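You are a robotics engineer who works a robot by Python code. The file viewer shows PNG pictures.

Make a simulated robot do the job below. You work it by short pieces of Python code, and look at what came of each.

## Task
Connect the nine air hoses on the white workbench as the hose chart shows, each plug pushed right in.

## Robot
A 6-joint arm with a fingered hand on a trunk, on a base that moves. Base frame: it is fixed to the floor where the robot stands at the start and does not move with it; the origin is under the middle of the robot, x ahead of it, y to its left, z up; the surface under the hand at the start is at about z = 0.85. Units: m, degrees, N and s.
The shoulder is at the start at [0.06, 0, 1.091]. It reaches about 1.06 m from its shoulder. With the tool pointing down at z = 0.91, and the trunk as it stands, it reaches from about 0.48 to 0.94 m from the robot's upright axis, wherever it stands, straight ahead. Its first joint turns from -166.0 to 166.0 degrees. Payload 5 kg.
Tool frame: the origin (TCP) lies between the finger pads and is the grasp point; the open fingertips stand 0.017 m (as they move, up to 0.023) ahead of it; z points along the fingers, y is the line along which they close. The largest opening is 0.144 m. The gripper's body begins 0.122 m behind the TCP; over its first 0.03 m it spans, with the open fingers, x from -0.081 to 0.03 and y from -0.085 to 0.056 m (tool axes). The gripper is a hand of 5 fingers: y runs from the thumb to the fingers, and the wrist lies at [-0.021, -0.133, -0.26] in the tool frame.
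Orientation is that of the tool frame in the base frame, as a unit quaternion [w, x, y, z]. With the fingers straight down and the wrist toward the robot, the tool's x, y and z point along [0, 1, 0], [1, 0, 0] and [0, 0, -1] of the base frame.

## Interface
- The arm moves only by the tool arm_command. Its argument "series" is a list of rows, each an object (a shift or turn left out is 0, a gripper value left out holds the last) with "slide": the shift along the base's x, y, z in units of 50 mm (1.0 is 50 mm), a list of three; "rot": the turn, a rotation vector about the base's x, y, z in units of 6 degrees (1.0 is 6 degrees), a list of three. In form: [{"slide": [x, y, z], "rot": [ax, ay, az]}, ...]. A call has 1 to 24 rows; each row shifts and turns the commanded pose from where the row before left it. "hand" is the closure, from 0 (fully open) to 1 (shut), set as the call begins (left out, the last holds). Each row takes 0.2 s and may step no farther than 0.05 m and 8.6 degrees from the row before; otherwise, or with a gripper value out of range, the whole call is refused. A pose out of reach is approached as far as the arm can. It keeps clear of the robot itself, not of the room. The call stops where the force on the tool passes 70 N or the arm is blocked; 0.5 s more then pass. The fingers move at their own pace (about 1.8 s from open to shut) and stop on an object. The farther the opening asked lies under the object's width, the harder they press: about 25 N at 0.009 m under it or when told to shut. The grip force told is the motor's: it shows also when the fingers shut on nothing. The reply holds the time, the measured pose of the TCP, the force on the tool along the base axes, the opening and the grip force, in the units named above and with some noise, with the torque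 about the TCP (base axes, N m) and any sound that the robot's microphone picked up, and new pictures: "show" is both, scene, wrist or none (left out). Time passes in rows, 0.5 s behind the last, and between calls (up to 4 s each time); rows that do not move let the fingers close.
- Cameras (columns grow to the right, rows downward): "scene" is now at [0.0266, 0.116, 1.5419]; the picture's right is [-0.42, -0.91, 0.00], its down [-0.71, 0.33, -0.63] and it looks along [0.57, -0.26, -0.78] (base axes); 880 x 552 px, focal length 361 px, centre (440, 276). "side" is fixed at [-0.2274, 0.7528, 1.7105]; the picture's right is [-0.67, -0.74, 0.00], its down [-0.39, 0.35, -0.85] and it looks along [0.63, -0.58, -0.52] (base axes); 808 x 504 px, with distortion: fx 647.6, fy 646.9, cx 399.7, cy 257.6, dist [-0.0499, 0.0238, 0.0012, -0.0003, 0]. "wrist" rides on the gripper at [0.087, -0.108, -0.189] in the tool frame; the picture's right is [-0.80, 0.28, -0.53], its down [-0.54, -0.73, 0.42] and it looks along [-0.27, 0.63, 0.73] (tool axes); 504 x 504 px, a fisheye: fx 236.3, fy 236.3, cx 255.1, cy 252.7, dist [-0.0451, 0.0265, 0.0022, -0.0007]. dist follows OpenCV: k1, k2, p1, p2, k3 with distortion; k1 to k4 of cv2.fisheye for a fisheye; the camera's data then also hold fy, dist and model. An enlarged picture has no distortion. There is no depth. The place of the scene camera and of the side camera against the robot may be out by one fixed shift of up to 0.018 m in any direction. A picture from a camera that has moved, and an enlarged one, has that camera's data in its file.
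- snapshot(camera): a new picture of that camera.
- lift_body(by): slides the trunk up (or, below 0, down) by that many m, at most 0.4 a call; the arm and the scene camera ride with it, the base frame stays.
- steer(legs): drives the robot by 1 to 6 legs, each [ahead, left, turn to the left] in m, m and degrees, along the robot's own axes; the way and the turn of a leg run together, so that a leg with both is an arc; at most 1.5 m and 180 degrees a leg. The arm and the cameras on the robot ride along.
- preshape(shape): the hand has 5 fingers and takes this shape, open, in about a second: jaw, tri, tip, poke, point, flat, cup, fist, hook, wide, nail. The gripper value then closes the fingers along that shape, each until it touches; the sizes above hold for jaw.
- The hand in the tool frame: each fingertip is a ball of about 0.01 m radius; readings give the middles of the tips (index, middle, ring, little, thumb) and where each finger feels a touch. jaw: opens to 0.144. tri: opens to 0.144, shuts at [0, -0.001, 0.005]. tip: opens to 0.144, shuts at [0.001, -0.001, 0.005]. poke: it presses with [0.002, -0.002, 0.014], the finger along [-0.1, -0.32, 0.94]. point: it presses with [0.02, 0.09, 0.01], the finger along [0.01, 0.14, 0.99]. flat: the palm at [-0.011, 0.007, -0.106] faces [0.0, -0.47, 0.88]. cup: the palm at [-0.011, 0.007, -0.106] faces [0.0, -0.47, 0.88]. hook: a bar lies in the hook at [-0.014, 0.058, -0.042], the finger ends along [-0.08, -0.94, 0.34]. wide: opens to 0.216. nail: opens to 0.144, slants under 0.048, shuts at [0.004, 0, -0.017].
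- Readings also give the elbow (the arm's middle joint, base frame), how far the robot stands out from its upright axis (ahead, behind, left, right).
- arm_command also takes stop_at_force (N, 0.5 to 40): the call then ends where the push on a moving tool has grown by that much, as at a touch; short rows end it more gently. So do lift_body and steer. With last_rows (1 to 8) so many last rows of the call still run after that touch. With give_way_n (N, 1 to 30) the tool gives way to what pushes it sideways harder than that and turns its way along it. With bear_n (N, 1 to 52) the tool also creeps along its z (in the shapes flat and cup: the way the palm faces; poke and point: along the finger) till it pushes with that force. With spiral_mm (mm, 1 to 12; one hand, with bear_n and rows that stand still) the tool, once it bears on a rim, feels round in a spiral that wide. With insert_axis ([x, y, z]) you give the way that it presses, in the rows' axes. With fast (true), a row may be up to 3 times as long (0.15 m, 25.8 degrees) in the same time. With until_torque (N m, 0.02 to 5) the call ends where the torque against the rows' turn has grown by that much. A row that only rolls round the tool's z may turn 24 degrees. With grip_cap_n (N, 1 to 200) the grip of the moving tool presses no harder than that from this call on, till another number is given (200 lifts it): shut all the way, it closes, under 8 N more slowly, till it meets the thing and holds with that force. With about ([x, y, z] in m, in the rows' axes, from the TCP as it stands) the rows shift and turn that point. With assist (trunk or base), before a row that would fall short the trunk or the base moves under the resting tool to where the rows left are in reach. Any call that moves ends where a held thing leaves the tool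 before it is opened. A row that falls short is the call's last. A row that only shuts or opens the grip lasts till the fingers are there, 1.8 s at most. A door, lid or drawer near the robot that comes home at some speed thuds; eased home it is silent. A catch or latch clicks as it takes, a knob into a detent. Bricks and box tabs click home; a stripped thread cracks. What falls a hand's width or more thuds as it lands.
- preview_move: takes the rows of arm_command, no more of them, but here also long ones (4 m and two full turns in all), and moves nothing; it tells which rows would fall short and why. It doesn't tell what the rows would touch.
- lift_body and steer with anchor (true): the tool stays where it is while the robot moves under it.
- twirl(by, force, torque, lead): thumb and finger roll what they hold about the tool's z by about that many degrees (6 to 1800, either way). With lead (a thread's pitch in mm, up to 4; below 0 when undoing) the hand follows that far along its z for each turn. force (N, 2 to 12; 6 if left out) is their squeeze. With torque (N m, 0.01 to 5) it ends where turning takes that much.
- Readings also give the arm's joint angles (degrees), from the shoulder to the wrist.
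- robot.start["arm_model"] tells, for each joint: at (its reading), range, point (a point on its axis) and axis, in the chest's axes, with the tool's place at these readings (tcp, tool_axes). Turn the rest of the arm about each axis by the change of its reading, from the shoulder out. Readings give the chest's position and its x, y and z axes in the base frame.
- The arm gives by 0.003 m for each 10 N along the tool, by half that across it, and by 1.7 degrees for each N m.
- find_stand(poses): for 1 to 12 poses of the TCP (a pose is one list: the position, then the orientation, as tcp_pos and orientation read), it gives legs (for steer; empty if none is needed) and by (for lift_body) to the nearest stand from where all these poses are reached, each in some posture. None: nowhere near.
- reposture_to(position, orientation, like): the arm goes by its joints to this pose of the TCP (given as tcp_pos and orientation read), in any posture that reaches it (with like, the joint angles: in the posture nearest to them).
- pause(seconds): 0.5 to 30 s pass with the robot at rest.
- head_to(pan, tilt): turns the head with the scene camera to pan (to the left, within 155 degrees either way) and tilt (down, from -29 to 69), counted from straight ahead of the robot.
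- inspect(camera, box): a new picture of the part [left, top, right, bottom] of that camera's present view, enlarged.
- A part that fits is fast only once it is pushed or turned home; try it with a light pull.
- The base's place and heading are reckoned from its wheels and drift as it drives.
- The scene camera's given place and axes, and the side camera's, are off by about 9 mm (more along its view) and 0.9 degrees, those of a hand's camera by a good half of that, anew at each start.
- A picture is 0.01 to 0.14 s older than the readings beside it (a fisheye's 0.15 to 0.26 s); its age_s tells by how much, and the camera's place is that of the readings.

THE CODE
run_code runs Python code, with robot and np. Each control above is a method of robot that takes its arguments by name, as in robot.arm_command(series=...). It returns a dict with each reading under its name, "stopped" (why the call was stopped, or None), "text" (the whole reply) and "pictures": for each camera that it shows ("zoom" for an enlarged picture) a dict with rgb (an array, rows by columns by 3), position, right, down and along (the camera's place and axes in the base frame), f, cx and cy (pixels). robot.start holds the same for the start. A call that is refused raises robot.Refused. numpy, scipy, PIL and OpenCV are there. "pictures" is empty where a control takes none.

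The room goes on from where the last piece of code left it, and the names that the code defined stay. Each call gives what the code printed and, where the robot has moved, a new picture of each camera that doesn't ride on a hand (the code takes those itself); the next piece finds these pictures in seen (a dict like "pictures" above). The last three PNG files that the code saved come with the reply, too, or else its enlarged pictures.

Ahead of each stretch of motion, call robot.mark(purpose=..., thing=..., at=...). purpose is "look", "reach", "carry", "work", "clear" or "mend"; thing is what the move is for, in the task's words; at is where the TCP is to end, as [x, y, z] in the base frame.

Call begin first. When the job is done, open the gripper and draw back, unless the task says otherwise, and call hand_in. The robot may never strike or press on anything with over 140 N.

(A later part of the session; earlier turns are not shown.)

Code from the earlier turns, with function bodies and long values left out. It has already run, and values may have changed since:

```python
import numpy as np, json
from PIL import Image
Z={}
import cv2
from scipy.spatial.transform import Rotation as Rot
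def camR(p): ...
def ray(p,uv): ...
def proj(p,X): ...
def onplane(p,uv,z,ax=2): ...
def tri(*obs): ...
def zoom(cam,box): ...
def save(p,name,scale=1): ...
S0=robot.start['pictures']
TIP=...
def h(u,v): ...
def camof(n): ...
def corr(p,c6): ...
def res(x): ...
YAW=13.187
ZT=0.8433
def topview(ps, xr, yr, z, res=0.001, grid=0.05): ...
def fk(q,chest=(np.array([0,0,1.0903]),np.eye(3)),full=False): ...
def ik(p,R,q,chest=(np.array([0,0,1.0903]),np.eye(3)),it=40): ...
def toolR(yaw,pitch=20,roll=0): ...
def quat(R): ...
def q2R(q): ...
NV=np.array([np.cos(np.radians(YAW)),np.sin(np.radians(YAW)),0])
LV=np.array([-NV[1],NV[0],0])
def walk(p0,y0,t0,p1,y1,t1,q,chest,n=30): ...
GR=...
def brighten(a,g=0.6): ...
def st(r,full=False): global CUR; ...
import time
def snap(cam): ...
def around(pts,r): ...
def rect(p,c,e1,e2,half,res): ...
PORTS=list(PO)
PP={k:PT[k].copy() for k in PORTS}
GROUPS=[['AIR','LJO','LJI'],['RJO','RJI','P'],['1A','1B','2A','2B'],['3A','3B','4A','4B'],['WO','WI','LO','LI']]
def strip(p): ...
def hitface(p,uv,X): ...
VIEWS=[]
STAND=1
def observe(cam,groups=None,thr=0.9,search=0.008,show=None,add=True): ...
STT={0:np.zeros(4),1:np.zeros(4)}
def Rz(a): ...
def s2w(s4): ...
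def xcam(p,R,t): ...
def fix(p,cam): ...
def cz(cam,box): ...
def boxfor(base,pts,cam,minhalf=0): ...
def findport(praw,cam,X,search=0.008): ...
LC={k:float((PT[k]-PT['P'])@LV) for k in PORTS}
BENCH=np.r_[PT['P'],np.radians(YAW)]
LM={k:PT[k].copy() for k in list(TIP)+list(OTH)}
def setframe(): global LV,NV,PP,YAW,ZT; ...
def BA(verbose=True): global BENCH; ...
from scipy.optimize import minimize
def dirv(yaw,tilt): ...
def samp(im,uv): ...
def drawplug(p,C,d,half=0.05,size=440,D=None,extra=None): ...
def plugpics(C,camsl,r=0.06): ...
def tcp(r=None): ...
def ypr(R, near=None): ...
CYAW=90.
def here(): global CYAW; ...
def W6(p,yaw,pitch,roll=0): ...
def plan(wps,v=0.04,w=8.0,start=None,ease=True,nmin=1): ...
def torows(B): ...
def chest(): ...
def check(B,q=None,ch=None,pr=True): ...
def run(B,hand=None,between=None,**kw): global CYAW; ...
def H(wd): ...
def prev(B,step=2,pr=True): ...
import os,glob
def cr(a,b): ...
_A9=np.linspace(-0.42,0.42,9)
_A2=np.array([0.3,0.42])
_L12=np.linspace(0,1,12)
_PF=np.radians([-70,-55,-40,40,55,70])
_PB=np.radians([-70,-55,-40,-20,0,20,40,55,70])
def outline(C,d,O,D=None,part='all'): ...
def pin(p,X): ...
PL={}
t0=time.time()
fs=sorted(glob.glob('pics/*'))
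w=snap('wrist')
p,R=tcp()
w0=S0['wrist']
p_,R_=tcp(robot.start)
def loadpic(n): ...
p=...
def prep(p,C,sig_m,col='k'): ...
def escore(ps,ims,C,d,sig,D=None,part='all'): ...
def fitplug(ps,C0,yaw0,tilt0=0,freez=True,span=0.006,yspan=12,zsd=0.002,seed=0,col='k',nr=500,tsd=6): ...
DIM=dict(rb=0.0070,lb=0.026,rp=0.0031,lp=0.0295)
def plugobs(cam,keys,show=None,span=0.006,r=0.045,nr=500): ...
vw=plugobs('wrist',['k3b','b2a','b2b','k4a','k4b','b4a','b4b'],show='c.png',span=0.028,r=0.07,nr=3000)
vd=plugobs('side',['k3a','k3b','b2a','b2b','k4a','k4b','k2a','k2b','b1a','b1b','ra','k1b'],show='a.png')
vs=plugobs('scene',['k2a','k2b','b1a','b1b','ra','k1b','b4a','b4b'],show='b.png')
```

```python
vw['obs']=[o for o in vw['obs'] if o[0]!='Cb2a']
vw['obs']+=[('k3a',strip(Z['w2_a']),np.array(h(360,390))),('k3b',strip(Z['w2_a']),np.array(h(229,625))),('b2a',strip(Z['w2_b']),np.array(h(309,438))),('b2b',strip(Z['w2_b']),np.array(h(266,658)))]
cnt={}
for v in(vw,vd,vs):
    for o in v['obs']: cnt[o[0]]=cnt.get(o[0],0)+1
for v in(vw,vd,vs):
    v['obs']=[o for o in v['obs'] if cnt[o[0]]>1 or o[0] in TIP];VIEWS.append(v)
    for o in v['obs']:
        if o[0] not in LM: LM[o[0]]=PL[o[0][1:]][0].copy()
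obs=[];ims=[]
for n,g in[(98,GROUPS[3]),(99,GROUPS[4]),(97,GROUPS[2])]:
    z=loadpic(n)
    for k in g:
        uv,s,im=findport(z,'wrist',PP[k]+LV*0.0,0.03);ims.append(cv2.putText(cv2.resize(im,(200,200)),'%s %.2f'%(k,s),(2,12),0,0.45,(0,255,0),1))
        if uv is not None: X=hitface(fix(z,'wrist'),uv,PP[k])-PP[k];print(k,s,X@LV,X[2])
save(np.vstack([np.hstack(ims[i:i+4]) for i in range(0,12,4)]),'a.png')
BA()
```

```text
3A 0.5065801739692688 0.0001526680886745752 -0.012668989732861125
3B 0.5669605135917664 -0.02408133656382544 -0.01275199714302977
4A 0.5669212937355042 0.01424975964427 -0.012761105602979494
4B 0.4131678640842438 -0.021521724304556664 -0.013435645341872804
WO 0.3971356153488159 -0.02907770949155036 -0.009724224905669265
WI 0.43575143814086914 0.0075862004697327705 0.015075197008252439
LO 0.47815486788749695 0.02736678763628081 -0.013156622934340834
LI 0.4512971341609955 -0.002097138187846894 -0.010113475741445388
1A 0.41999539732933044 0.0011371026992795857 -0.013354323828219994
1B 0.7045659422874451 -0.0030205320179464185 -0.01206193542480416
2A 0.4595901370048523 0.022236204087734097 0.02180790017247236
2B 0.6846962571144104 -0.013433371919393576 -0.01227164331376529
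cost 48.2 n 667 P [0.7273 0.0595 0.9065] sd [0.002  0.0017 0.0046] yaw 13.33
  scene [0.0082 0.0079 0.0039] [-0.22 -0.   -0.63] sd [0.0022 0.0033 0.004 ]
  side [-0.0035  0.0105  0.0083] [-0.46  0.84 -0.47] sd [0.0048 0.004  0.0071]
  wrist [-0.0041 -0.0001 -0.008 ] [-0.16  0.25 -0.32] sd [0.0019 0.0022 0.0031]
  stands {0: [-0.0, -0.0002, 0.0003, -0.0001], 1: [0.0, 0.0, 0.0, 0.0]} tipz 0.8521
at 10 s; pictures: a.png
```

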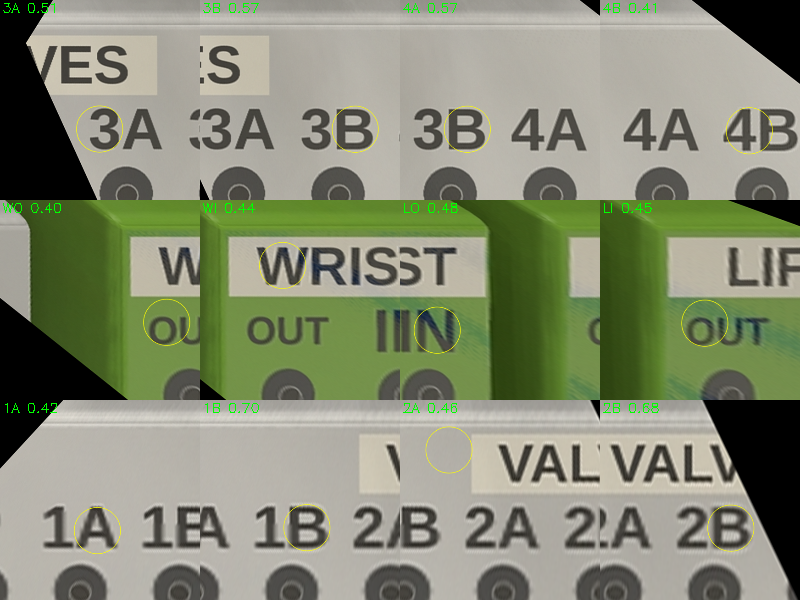

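```python
obs=[];ims=[]
for n,g in[(98,GROUPS[3]),(99,GROUPS[4]),(97,GROUPS[2])]:
    z=loadpic(n)
    for k in g:
        uv,s,im=findport(z,'wrist',PP[k],0.014);ims.append(cv2.putText(cv2.resize(im,(200,200)),'%s %.2f'%(k,s),(2,12),0,0.45,(0,255,0),1))
        if uv is not None:
            X=hitface(fix(z,'wrist'),uv,PP[k])-PP[k];print(k,round(s,2),round(X@LV,4),round(X[2],4))
            if s>0.88: obs.append((k,strip(z),uv))
save(np.vstack([np.hstack(ims[i:i+4]) for i in range(0,12,4)]),'a.png')
if len(obs)>3: VIEWS.append(dict(cam='wrist',obs=obs,stand=1,t=6.7))
BA()
for v in VIEWS: print(v['cam'],v['t'],(v['e'][:3]*1000).round(1),np.degrees(v['e'][3:]).round(2))
print({k:LM[k].round(4).tolist() for k in LM})
p,R=tcp();z=fix(Z['w2_a'],'wrist');im=cv2.resize(z['rgb'],(1008,1008),interpolation=cv2.INTER_CUBIC)
for f in(CUR['fingertips'][0],CUR['fingertips'][4]):
    X=p+R@f;uv=pin(z,X[None])[0]*2+0.5;cv2.circle(im,tuple(int(a) for a in uv),int(2*0.0095*z['f']/((X-z['position'])@z['along'])),(255,255,0),1)
save(brighten(im),'b.png')
```

```text
3A 0.88 -0.0011 -0.0085
3B 0.94 -0.0018 -0.0089
4A 0.94 -0.0031 -0.0091
4B 0.94 -0.0044 -0.0093
WO 0.94 -0.0076 -0.01
WI 0.95 -0.0091 -0.0102
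LO 0.9 -0.0118 -0.0109
LI 0.92 -0.0137 -0.0107
1A 0.96 0.004 -0.0074
1B 0.96 0.0029 -0.0076
2A 0.96 0.0017 -0.0077
2B 0.96 0.0006 -0.0078
cost 57.2 n 706 P [0.7233 0.0573 0.9102] sd [0.0012 0.0013 0.0037] yaw 13.26
  scene [0.0088 0.0058 0.0089] [-0.19 -0.01 -0.57] sd [0.002  0.003  0.0034]
  side [-0.0007  0.0097  0.0217] [-0.43  0.84 -0.39] sd [0.004  0.0037 0.0049]
  wrist [-0.0042 -0.0014 -0.0063] [-0.11  0.25 -0.28] sd [0.0015 0.0018 0.0029]
  stands {0: [-0.0001, -0.0003, -0.0015, -0.0001], 1: [0.0, 0.0, 0.0, 0.0]} tipz 0.856
scene 0 [-0.1  0.1 -0. ] [ 0.    0.01 -0.02]
side 0 [0. 0. 0.] [-0.  0. -0.]
wrist 0 [0.5 0.4 0.1] [-0.07  0.08  0.  ]
scene 3.3 [ 0.2 -0.   0. ] [-0.    0.02  0.01]
side 3.3 [-0. -0. -0.] [ 0. -0.  0.]
wrist 3.3 [-0.7  0.  -0.1] [-0.09 -0.01 -0.02]
wrist 9.8 [ 0.4 -0.2 -0.1] [ 0.03  0.   -0.04]
side 9.8 [-0.  0. -0.] [-0. -0.  0.]
scene 9.8 [-0.1 -0.   0. ] [-0.   -0.03  0.01]
wrist 6.7 [-0.3 -0.3 -0. ] [ 0.13 -0.04  0.03]
{'k1a': [0.6372, 0.3296, 0.8563], 'k1b': [0.5621, 0.3307, 0.8574], 'ra': [0.5093, 0.2435, 0.8551], 'rb': [0.4742, 0.251, 0.8549], 'b1a': [0.3614, 0.1758, 0.8567], 'b1b': [0.3175, 0.1138, 0.8568], 'k2a': [0.3658, 0.005, 0.8559], 'k2b': [0.3952, -0.0464, 0.8561], 'k3a': [0.5036, -0.1404, 0.8557], 'k3b': [0.54, -0.1509, 0.8553], 'b2a': [0.6554, -0.1427, 0.856], 'b2b': [0.6768, -0.142, 0.8564], 'vbl': [0.719, 0.0822, 0.8517], 'vbr': [0.8013, -0.2634, 0.8502], 'vtl': [0.717, 0.0829, 0.973], 'airbr': [0.656, 0.3509, 0.8514], 'ljbr': [0.6833, 0.2322, 0.8519], 'ljbl': [0.6615, 0.3218, 0.8519], 'chbl': [0.8237, 0.1396, 1.019], 'chbr': [0.9175, -0.265, 1.0204], 'chtl': [0.8242, 0.1395, 1.3151], 'Ck3b': [0.552, -0.1122, 0.8623], 'Cb2b': [0.6636, -0.1037, 0.8605], 'Ck4a': [0.4662, -0.2071, 0.8603], 'Ck4b': [0.4494, -0.2533, 0.8605], 'Cb4a':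 [0.5159, -0.4295, 0.8612], 'Cb4b': [0.472, -0.4518, 0.861], 'Ck2a': [0.3982, 0.0302, 0.8618], 'Ck2b': [0.4265, -0.0208, 0.8625], 'Cb1a': [0.3957, 0.1563, 0.8602], 'Cb1b': [0.3531, 0.0974, 0.8605], 'Cra': [0.5169, 0.2058, 0.8644], 'Ck1b': [0.5575, 0.2904, 0.86]}
at 10 s; pictures: a.png, b.png
```

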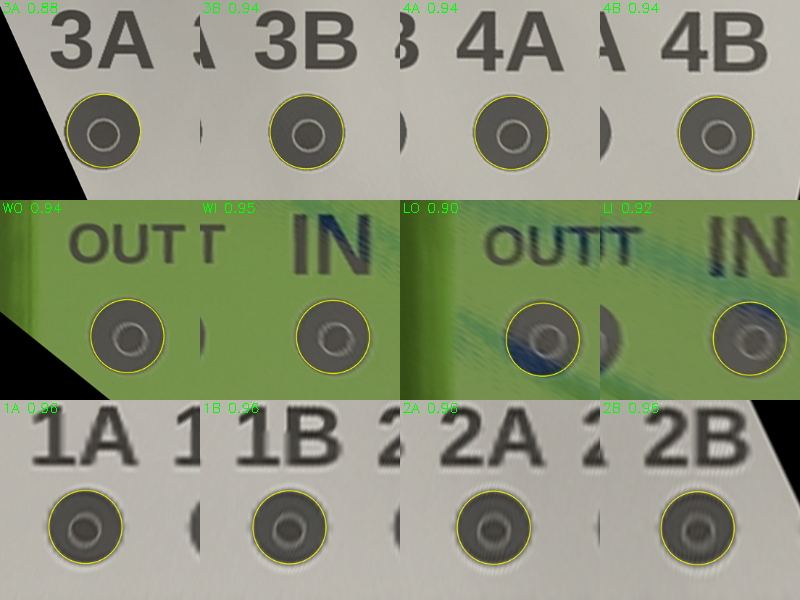

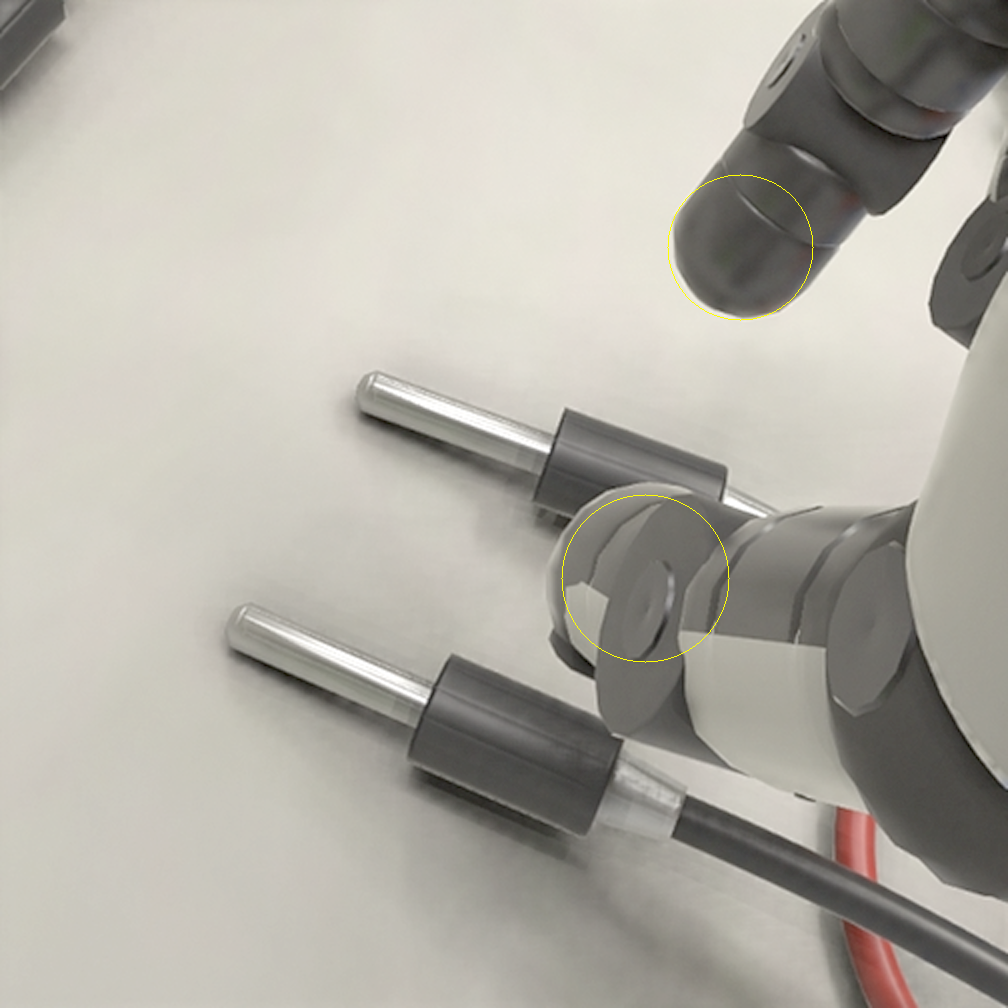

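```python
def setframe():
    global NV,LV,YAW,PP,ZT
    R,t=s2w(STT[STAND]);a=BENCH[3]-STT[STAND][3];YAW=float(np.degrees(a))
    NV=np.array([np.cos(a),np.sin(a),0]);LV=np.array([-NV[1],NV[0],0]);o=R.T@(BENCH[:3]-t)
    PP={k:o+LC[k]*LV for k in PORTS};ZT=o[2]-0.0580
setframe();DIM=dict(rb=0.0069,lb=0.0255,rp=0.0031,lp=0.029)
C0=LM['k3a']-0.042*dirv(258,-7)
ps=plugpics(C0+0.01*dirv(258,0),['side','wrist'],0.045)
C,yw,tl,s=fitplug(ps,C0,258,-7);print(C,yw,tl,s,ZT)
save(np.hstack([drawplug(p,C,dirv(yw,tl),0.04,500) for p in ps]),'a.png')
PIN=np.array([0.0005,-0.001,0.0043])  # pinch centre in the tool frame
def grasp_pose(C,yaw,pitch,roll=-2.5,back=0.002,dz=0.0,side=0.0):
    R=toolR(yaw,pitch,roll);X=np.array(C)-back*dirv(yaw,0)+side*dirv(yaw+90,0);X[2]=ZT+0.0105+dz
    return W6(X-R@PIN,yaw,pitch,roll)
G=grasp_pose(C,yw-360,13);print(G)
B=plan([G+[0,0,0.03,0,0,0],G+[0,0,0.009,0,0,0]],v=0.02);check(B);prev(B)
```

```text
[ 0.5116 -0.1002  0.8615] 259.020110855665 -7.635147679499418 0.48833901704068994 0.8522094532503953
[   0.5115   -0.0966    0.8668 -100.9799   13.       -2.5   ]
rows 4 end q [  4.  30.   0.  81. -62. 142. 135.] err 0.0000 margins [159.  88.  66.  95.  14.  37.] j6min 142 maxstep 4.0 wrist n max -0.078
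PREVIEW: every row is in reach
at 10 s; pictures: scene, side, a.png
```

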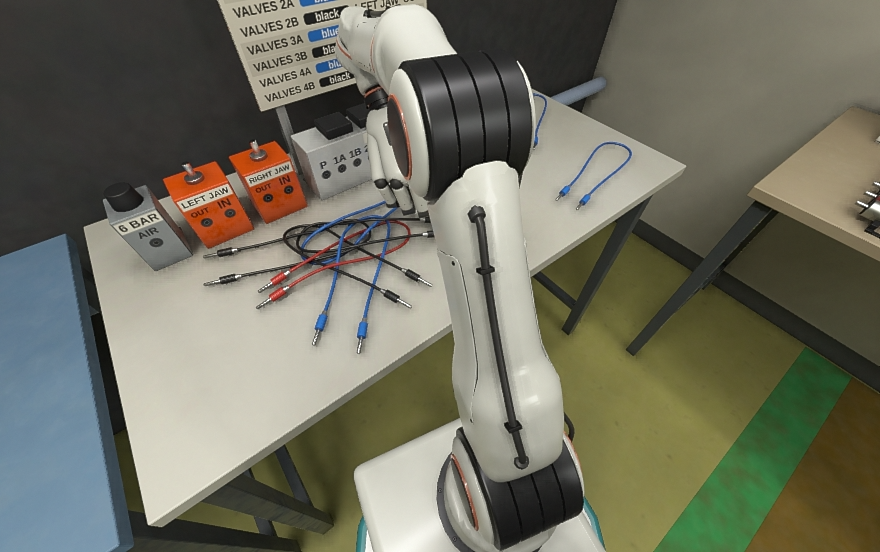

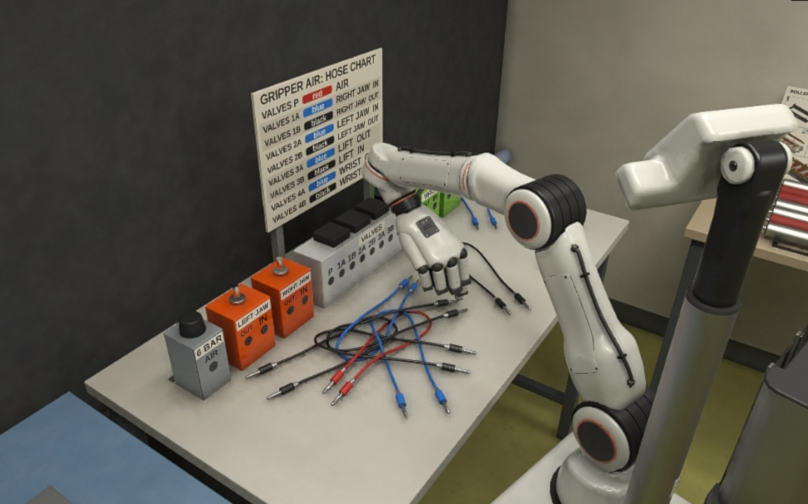

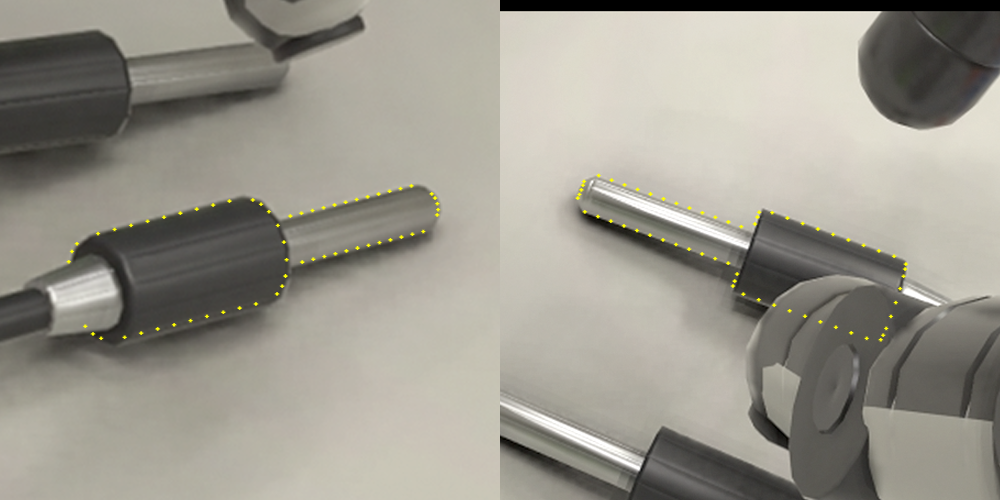

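```python
robot.mark(purpose='reach',thing='black hose plug',at=G[:3].tolist())
B=plan([G+[0,0,0.035,0,0,0],G+[0,0,0.016,0,0,0]],v=0.012)
run(B,hand=H(0.022))
B=plan([G+[0,0,-0.005,0,0,0]],v=0.003,ease=False)
r=run(B,stop_at_force=3)
print(r['text'])
p,R=tcp();print([ (p+R@f).round(4) for f in (CUR['fingertips'][0],CUR['fingertips'][4])])
ps=plugpics(C+0.01*dirv(258,0),['side','wrist'],0.045)
save(np.hstack([drawplug(p,C,dirv(yw,tl),0.04,600) for p in ps]),'a.png')
```

```text
t 11.3 p [0.5128, -0.0966, 0.8833] F [-1.0, -0.2, 0.6] T [0.01, -0.01, 0.01] w 0.0222 g 0.1 q [4.3, 29.8, 0.0, 80.3, -63.0, 143.3, 134.5] stop None {}
  err mm [1.3 0.  0.5] deg [-0.07  0.19  0.26]
t 13.2 p [0.5088, -0.0957, 0.8684] F [-0.1, 0.5, 0.1] T [0.03, -0.01, 0.02] w 0.0222 g 0.0 q [4.2, 30.3, 0.0, 81.7, -60.8, 140.4, 136.4] stop stopped in row 7: the force on the tool changed by as much as was asked; the commanded pose now lies on the row's line, as far along as the tool got {}
t: 13.2
tcp_pos: [0.5088, -0.0957, 0.8684]
orientation: [-0.103, -0.637, 0.762, -0.054]
wrist_force: [-0.1, 0.5, 0.1]
torque: [0.03, -0.01, 0.02]
gripper_width: 0.0222
finger_force: 0.0
shape: tip
fingertips: [[0.0007, 0.0205, 0.0055], [-0.0124, -0.0053, -0.0668], [-0.0347, -0.0102, -0.0773], [-0.0514, -0.0113, -0.0875], [0.0002, -0.0224, 0.004]]
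joint angles: [4.2, 30.3, 0.0, 81.7, -60.8, 140.4, 136.4]
elbow: [0.2699, -0.0128, 1.2284]
joints allow a turn about the tool's z of: [30.0, -180.0]
trunk travel left (down, up): [-0.352, 0.238]
robot x, y, heading: [0.0009, 0.0022, -0.2]
stands out: [0.73, 0.319, 0.319, 0.319]
chest position: [0.0009, 0.0002, 0.9422]
chest axes: [[1.0, 0.0, -0.0012], [0.0, 1.0, -0.0003], [0.0012, 0.0003, 1.0]]
head pan, tilt: [-24.7, 51.1]
stopped in row 7: the force on the tool changed by as much as was asked; the commanded pose now lies on the row's line, as far along as the tool got
t: 13.2
tcp_pos: [0.5088, -0.0957, 0.8684]
orientation: [-0.103, -0.637, 0.762, -0.054]
wrist_force: [-0.1, 0.5, 0.1]
torque: [0.03, -0.01, 0.02]
gripper_width: 0.0222
finger_force: 0.0
shape: tip
fingertips: [[0.0007, 0.0205, 0.0055], [-0.0124, -0.0053, -0.0668], [-0.0347, -0.0102, -0.0773], [-0.0514, -0.0113, -0.0875], [0.0002, -0.0224, 0.004]]
joint angles: [4.2, 30.3, 0.0, 81.7, -60.8, 140.4, 136.4]
elbow: [0.2699, -0.0128, 1.2284]
joints allow a turn about the tool's z of: [30.0, -180.0]
trunk travel left (down, up): [-0.352, 0.238]
robot x, y, heading: [0.0009, 0.0022, -0.2]
stands out: [0.73, 0.319, 0.319, 0.319]
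chest position: [0.0009, 0.0002, 0.9422]
chest axes: [[1.0, 0.0, -0.0012], [0.0, 1.0, -0.0003], [0.0012, 0.0003, 1.0]]
head pan, tilt: [-24.7, 51.1]
stopped in row 7: the force on the tool changed by as much as was asked; the commanded pose now lies on the row's line, as far along as the tool got
[array([ 0.4881, -0.0938,  0.8642]), array([ 0.5304, -0.1008,  0.8635])]
at 13 s; pictures: scene, side, a.png
```

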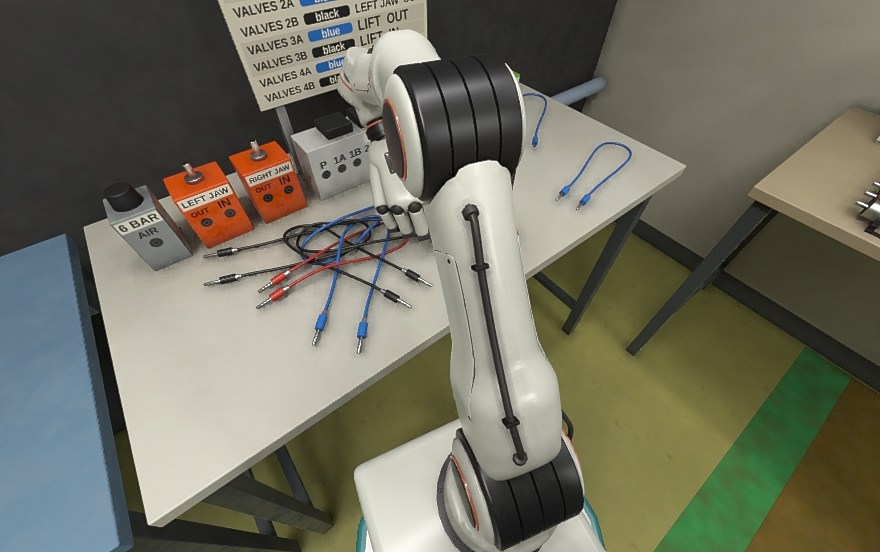

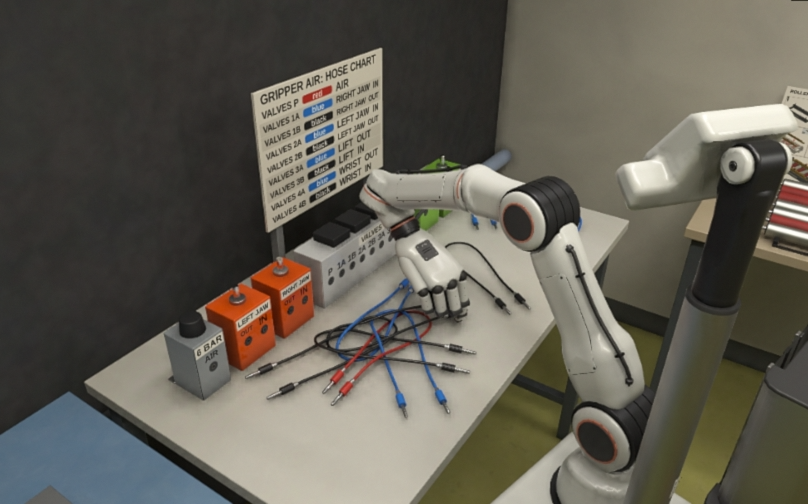

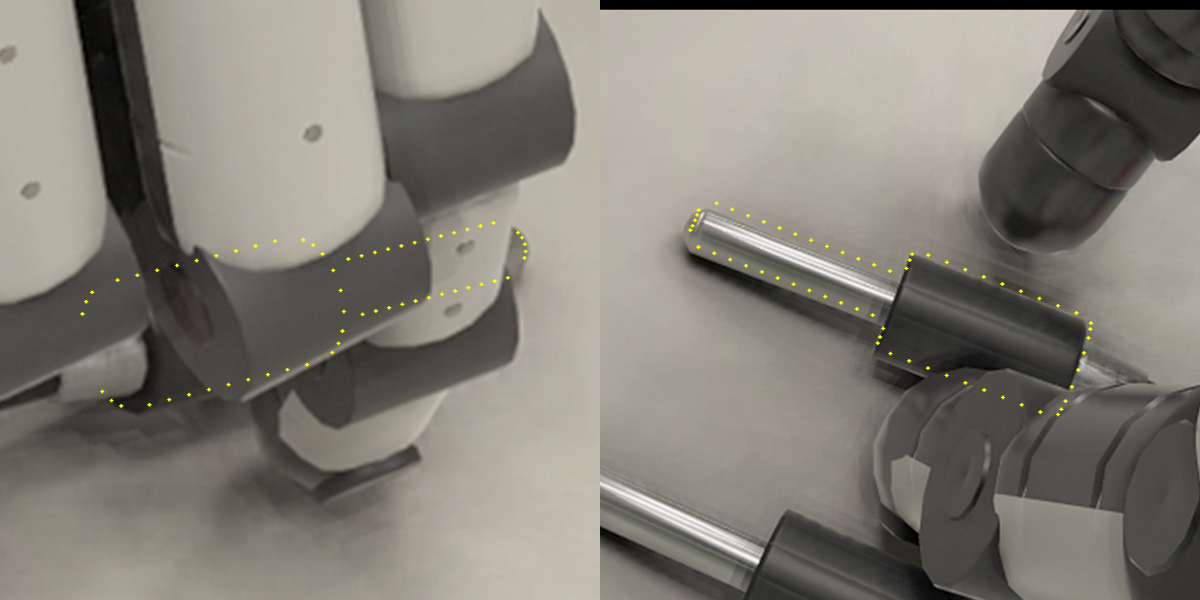

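```python
CMD=None
def startpose():
    m=here()
    if CMD is None: return m
    c=CMD.copy();c[3]=m[3]+(c[3]-m[3]+180)%360-180
    if np.linalg.norm(c[:3]-m[:3])>0.006: return m
    return c+0.35*(m-c)
_plan=plan
def plan(wps,start=None,**kw): return _plan(wps,start=startpose() if start is None else start,**kw)
def run(B,hand=None,between=None,**kw):
    global CYAW,CMD
    rows=torows(B);k=int(np.ceil(len(rows)/24));cuts=np.linspace(0,len(rows),k+1).round().astype(int)
    for i in range(k):
        a=dict(series=rows[cuts[i]:cuts[i+1]],**kw)
        if hand is not None: a['hand']=float(hand)
        r=st(robot.arm_command(**a));CYAW=B[cuts[i+1],3];CMD=B[cuts[i+1]].copy()
        extra=[l for l in r['text'].split('\n') if not any(l.startswith(s) for s in('t:','tcp_pos','orientation','wrist_force','torque','gripper_width','finger_force','shape','fingertips','joint angles','elbow','joints allow','trunk travel','robot x','stands out','chest','head pan','stopped in'))]
        if extra: print('  >>',extra)
        if r['stopped']:
            p,R=tcp();j=np.argmin([np.linalg.norm(b[:3]-p)+0.003*np.degrees(Rot.from_matrix(toolR(*b[3:])@R.T).magnitude()) for b in B]);CYAW=B[j,3];CMD=None;here();return r
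        if between and i<k-1: between()
    e=here()-B[-1];print('  err mm',(e[:3]*1000).round(1),'deg',e[3:].round(2))
    return r
def grip(hand,n=1,**kw):
    r=st(robot.arm_command(series=[{}]*n,hand=float(hand),**kw));print('  tips',r['fingertips'][0],r['fingertips'][4],[l for l in r['text'].split('\n') if 'touch' in l or 'sound' in l or 'hear' in l]);return r
r=grip(1.0);print(r['text'])
def handpic(name='c.png',half=0.045,ctr=(0.018,0,0.008),scale=2):
    p,R=tcp();base=snap('wrist');z=cz('wrist',boxfor(base,around(p+R@np.array(ctr),half),'wrist',20))
    if name: save(brighten(z['rgb'],0.75),name,scale)
    return z
z=handpic('b.png')
```

```text
t 14.5 p [0.5097, -0.0975, 0.8727] F [-0.8, -6.1, 13.6] T [-0.07, 0.07, 0.03] w 0.0076 g 14.2 q [4.3, 30.1, 0.0, 81.3, -61.6, 141.2, 136.0] stop None {}
  tips [0.0072, 0.0072, 0.0032] [-0.0026, -0.0035, -0.0001] []
t: 14.5
tcp_pos: [0.5097, -0.0975, 0.8727]
orientation: [-0.104, -0.635, 0.763, -0.056]
wrist_force: [-0.8, -6.1, 13.6]
mean force: [-0.26, -0.46, 3.34]
torque: [-0.07, 0.07, 0.03]
gripper_width: 0.0076
finger_force: 14.2
shape: tip
fingertips: [[0.0072, 0.0072, 0.0032], [-0.012, -0.0052, -0.0751], [-0.0357, -0.0095, -0.0852], [-0.0506, -0.0098, -0.0942], [-0.0026, -0.0035, -0.0001]]
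joint angles: [4.3, 30.1, 0.0, 81.3, -61.6, 141.2, 136.0]
elbow: [0.2719, -0.015, 1.2323]
joints allow a turn about the tool's z of: [30.0, -180.0]
trunk travel left (down, up): [-0.352, 0.238]
robot x, y, heading: [0.0009, 0.0022, -0.2]
stands out: [0.73, 0.319, 0.319, 0.319]
chest position: [0.0004, -0.0001, 0.9425]
chest axes: [[1.0, -0.0002, -0.0007], [0.0002, 1.0, -0.0001], [0.0007, 0.0001, 1.0]]
head pan, tilt: [-24.7, 51.1]
at 15 s; pictures: scene, side, b.png
```

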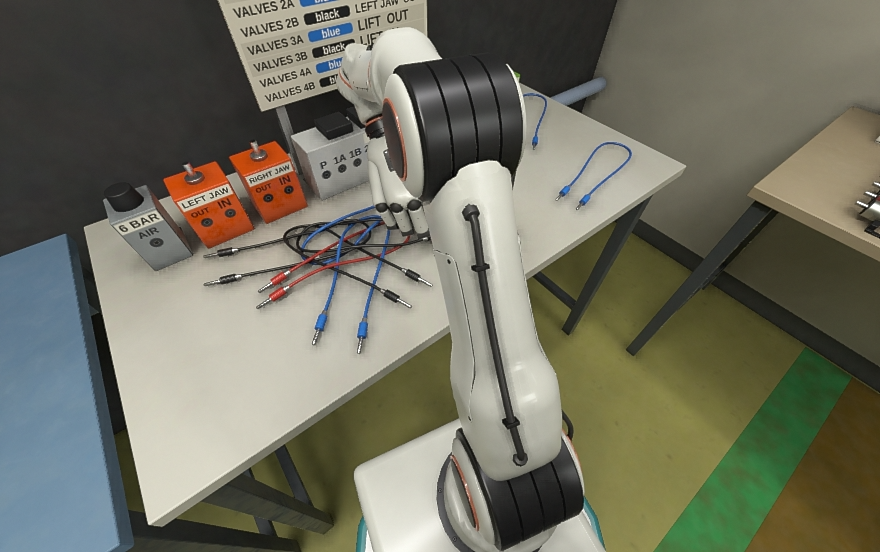

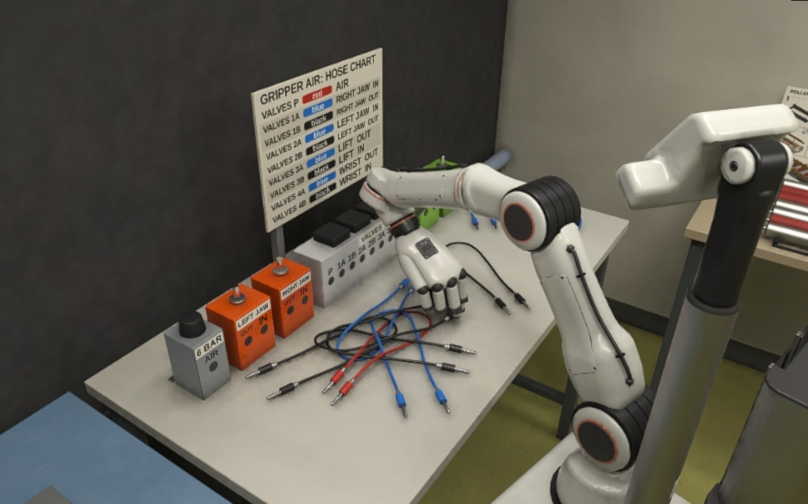

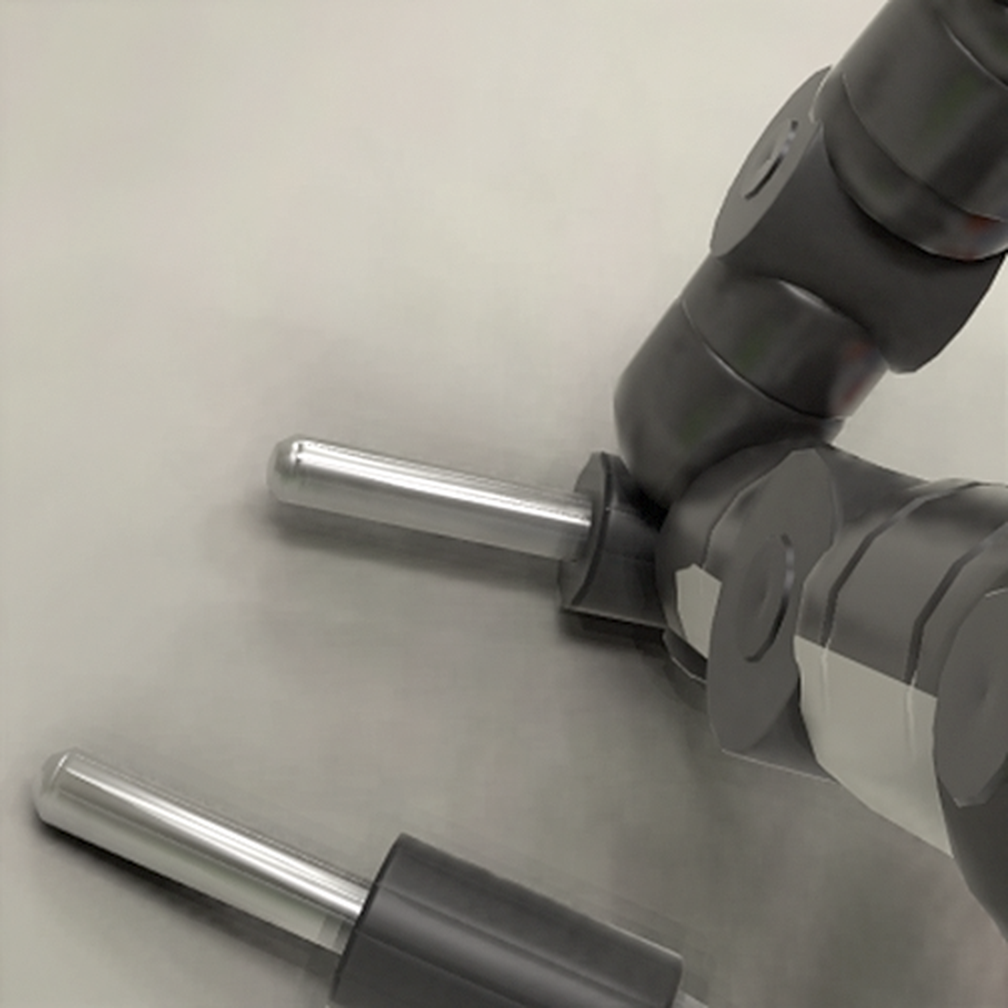

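```python
m=here();robot.mark(purpose='mend',thing='black hose plug',at=(m[:3]+[0,0,0.03]).tolist())
CMD=None
B=plan([W6(m[:3]+[0.002,0,0.034],m[3],m[4],m[5])],v=0.01)
run(B,hand=H(0.024))
st(robot.preshape(shape='nail'),True)
z=handpic('b.png',half=0.09,ctr=(0.01,0,0.02))
```

```text
t 16.6 p [0.5131, -0.0958, 0.9029] F [0.8, -0.1, 0.3] T [0.02, 0.0, 0.01] w 0.0226 g 0.1 q [4.2, 29.3, 0.0, 78.2, -68.6, 150.0, 128.2] stop None {}
  err mm [ 1.4  1.7 -3.8] deg [ 0.08 -0.24 -0.11]
t: 17.6
tcp_pos: [0.513, -0.0959, 0.9028]
orientation: [-0.103, -0.636, 0.763, -0.054]
wrist_force: [0.5, -0.6, 0.0]
torque: [0.01, 0.0, 0.0]
gripper_width: 0.137
finger_force: 0.0
shape: nail
fingertips: [[0.0003, 0.0785, 0.006], [-0.0118, -0.0047, -0.0673], [-0.0349, -0.0096, -0.0778], [-0.0522, -0.0119, -0.0877], [0.0, -0.0817, 0.0028]]
joint angles: [4.2, 29.3, 0.0, 78.2, -68.7, 150.0, 128.2]
elbow: [0.2675, -0.0143, 1.2332]
trunk travel left (down, up): [-0.352, 0.238]
robot x, y, heading: [0.0009, 0.0022, -0.2]
stands out: [0.732, 0.319, 0.319, 0.319]
chest position: [0.0009, 0.0002, 0.9423]
chest axes: [[1.0, 0.0, -0.0012], [0.0, 1.0, -0.0003], [0.0012, 0.0003, 1.0]]
head pan, tilt: [-24.7, 51.1]
at 18 s; pictures: scene, side, b.png
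```

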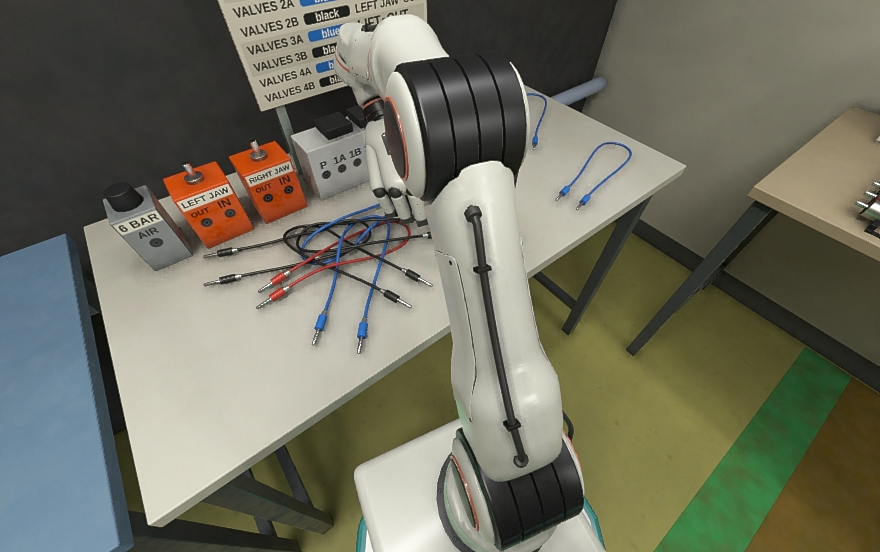

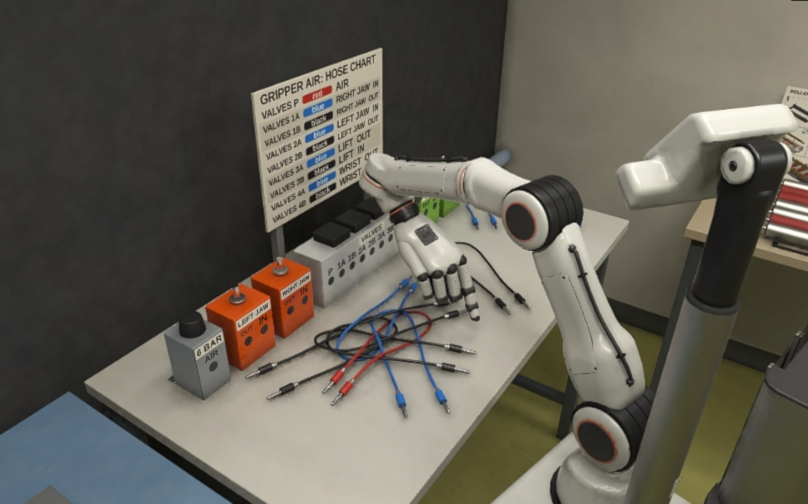

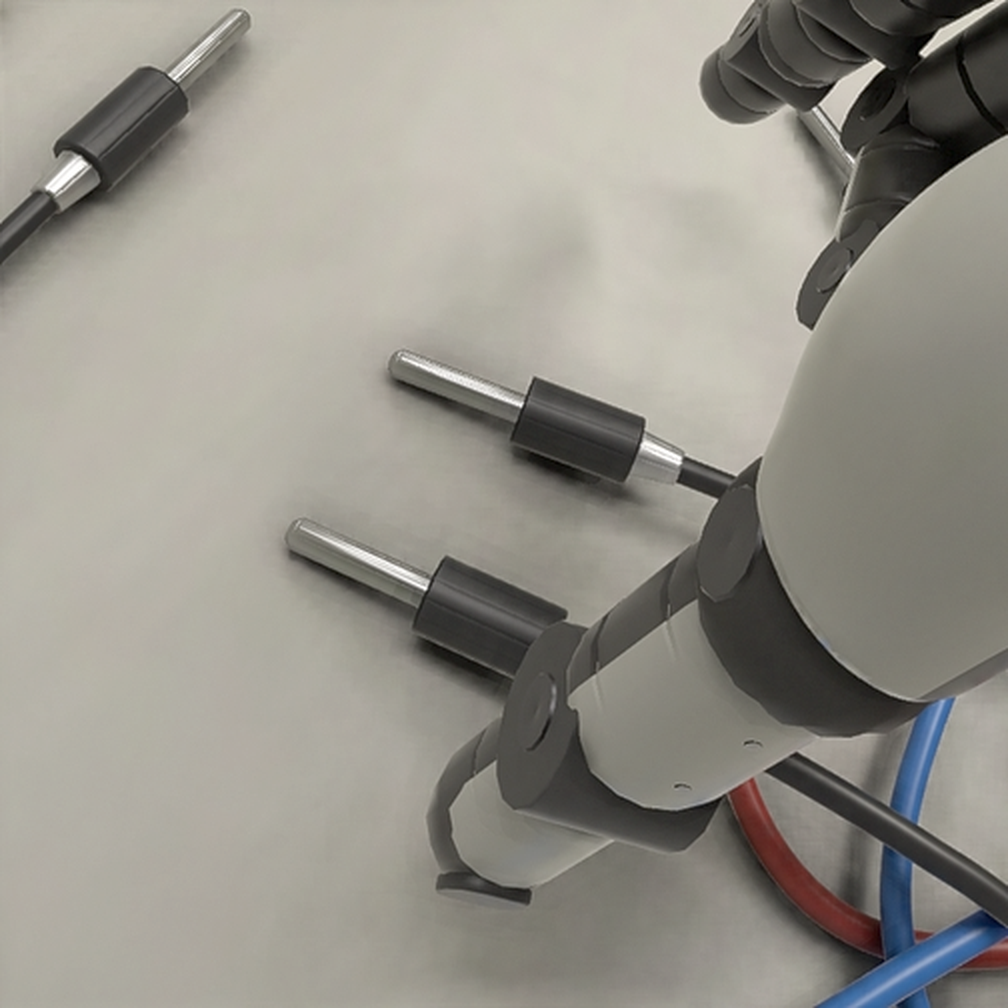

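```python
ps=plugpics(C+0.01*dirv(258,0),['wrist'],0.045)
C,yw,tl,s=fitplug(ps,C,258,-7,freez=False);print(C,yw,tl,s,ZT)
save(np.hstack([drawplug(p,C,dirv(yw,tl),0.04,500) for p in ps]),'a.png')
PIN=np.array([0.003,0.0,-0.012])
G=grasp_pose(C,yw-360,10,roll=0);print(G)
robot.mark(purpose='reach',thing='black hose plug',at=G[:3].tolist())
B=plan([G+[0,0,0.04,0,0,0]],v=0.003,w=1);check(B)
r=run(B,hand=H(0.024));print(r['fingertips'])
z=handpic('b.png',half=0.045,ctr=(0.01,0,0.0))
p,R=tcp();save(brighten(plugpics(p,['side'],0.06)[0]['rgb']),'c.png')
```

```text
[ 0.5089 -0.0986  0.8615] 260.88507817720875 -7.361469394515397 0.5660671898220422 0.8522094532503953
[  0.5094  -0.0957   0.8504 -99.1149  10.       0.    ]
rows 7 end q [  5.  26.   0.  83. -59. 139. 134.] err 0.0000 margins [159.  89.  64.  95.  14.  38.] j6min 139 maxstep 2.0 wrist n max -0.076
t 19.5 p [0.5098, -0.0942, 0.8886] F [0.5, 0.4, 0.0] T [0.0, 0.06, -0.01] w 0.0324 g 0.0 q [5.1, 26.4, 0.0, 83.1, -58.2, 138.1, 134.6] stop None {}
  err mm [ 0.4  1.5 -1.8] deg [ 0.1  -0.49  0.18]
[[0.0038, 0.0245, -0.016], [-0.0118, -0.0047, -0.0673], [-0.0349, -0.0096, -0.0778], [-0.0522, -0.0119, -0.0877], [0.0017, -0.0287, -0.0166]]
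at 20 s; pictures: scene, side, a.png, b.png, c.png
```

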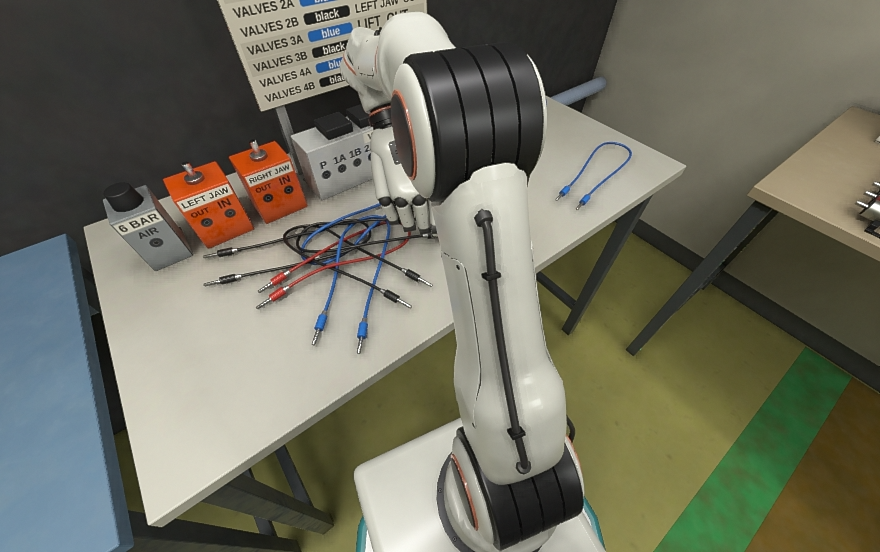

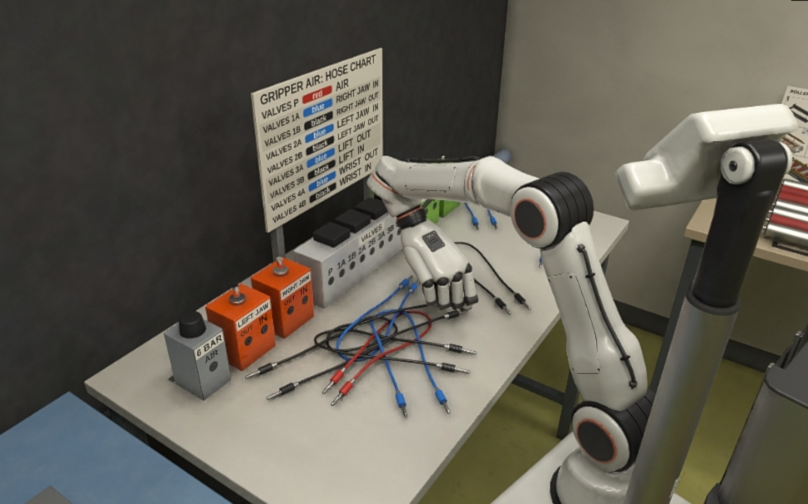

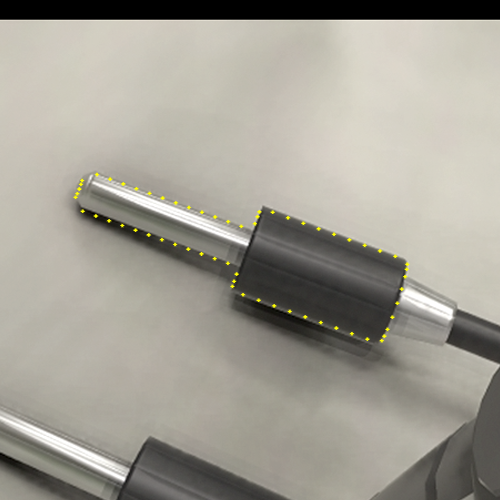

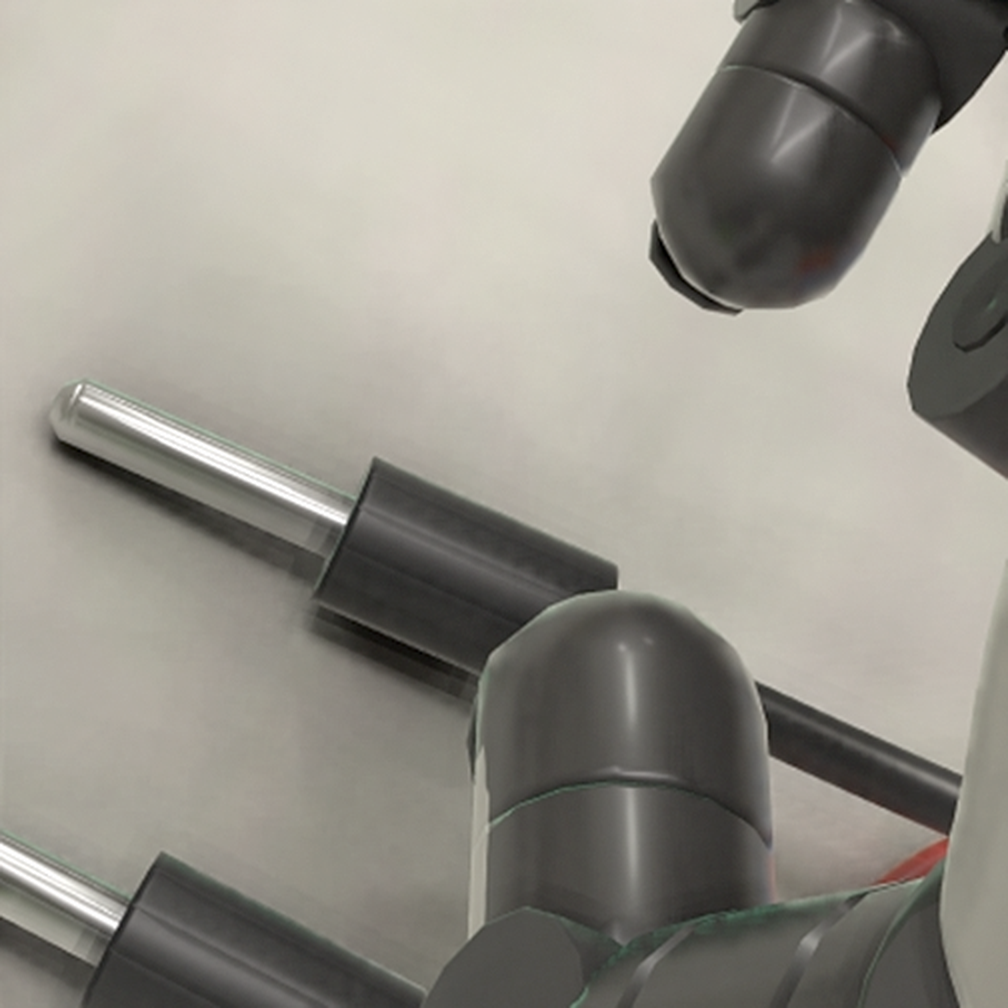

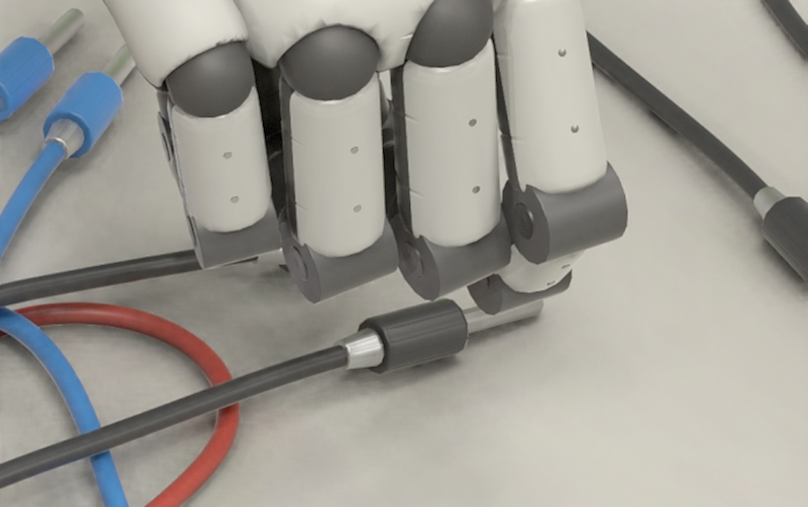

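```python
z=handpic(None,half=0.075,ctr=(0.0,-0.01,-0.03));p,R=tcp()
def gridover(z,p,R,x=0.002,scale=2):
    im=cv2.resize(brighten(z['rgb'],0.7),None,fx=scale,fy=scale,interpolation=cv2.INTER_CUBIC)
    for y in np.arange(-0.08,0.081,0.01):
        uv=pin(z,p+np.array([[x,y,-0.08],[x,y,0.0]])@R.T)*scale+(scale-1)/2;cv2.line(im,tuple(uv[0].astype(int)),tuple(uv[1].astype(int)),(255,0,0) if abs(y)<1e-6 else (0,200,0),1)
    for zz in np.arange(-0.08,0.001,0.01):
        uv=pin(z,p+np.array([[x,-0.08,zz],[x,0.08,zz]])@R.T)*scale+(scale-1)/2;cv2.line(im,tuple(uv[0].astype(int)),tuple(uv[1].astype(int)),(255,0,0) if abs(zz)<1e-6 else (0,200,0),1)
    for f in(CUR['fingertips'][0],CUR['fingertips'][4]):
        X=p+R@f;uv=pin(z,X[None])[0]*scale;cv2.circle(im,tuple(int(a) for a in uv),int(scale*0.0095*z['f']/((X-z['position'])@z['along'])),(255,255,0),1)
    return im
save(gridover(z,p,R,0.012),'a.png');save(brighten(z['rgb'],0.6),'b.png',2)
save(brighten(plugpics(p,['scene'],0.08)[0]['rgb']),'c.png')
```

```text
at 20 s; pictures: a.png, b.png, c.png
```

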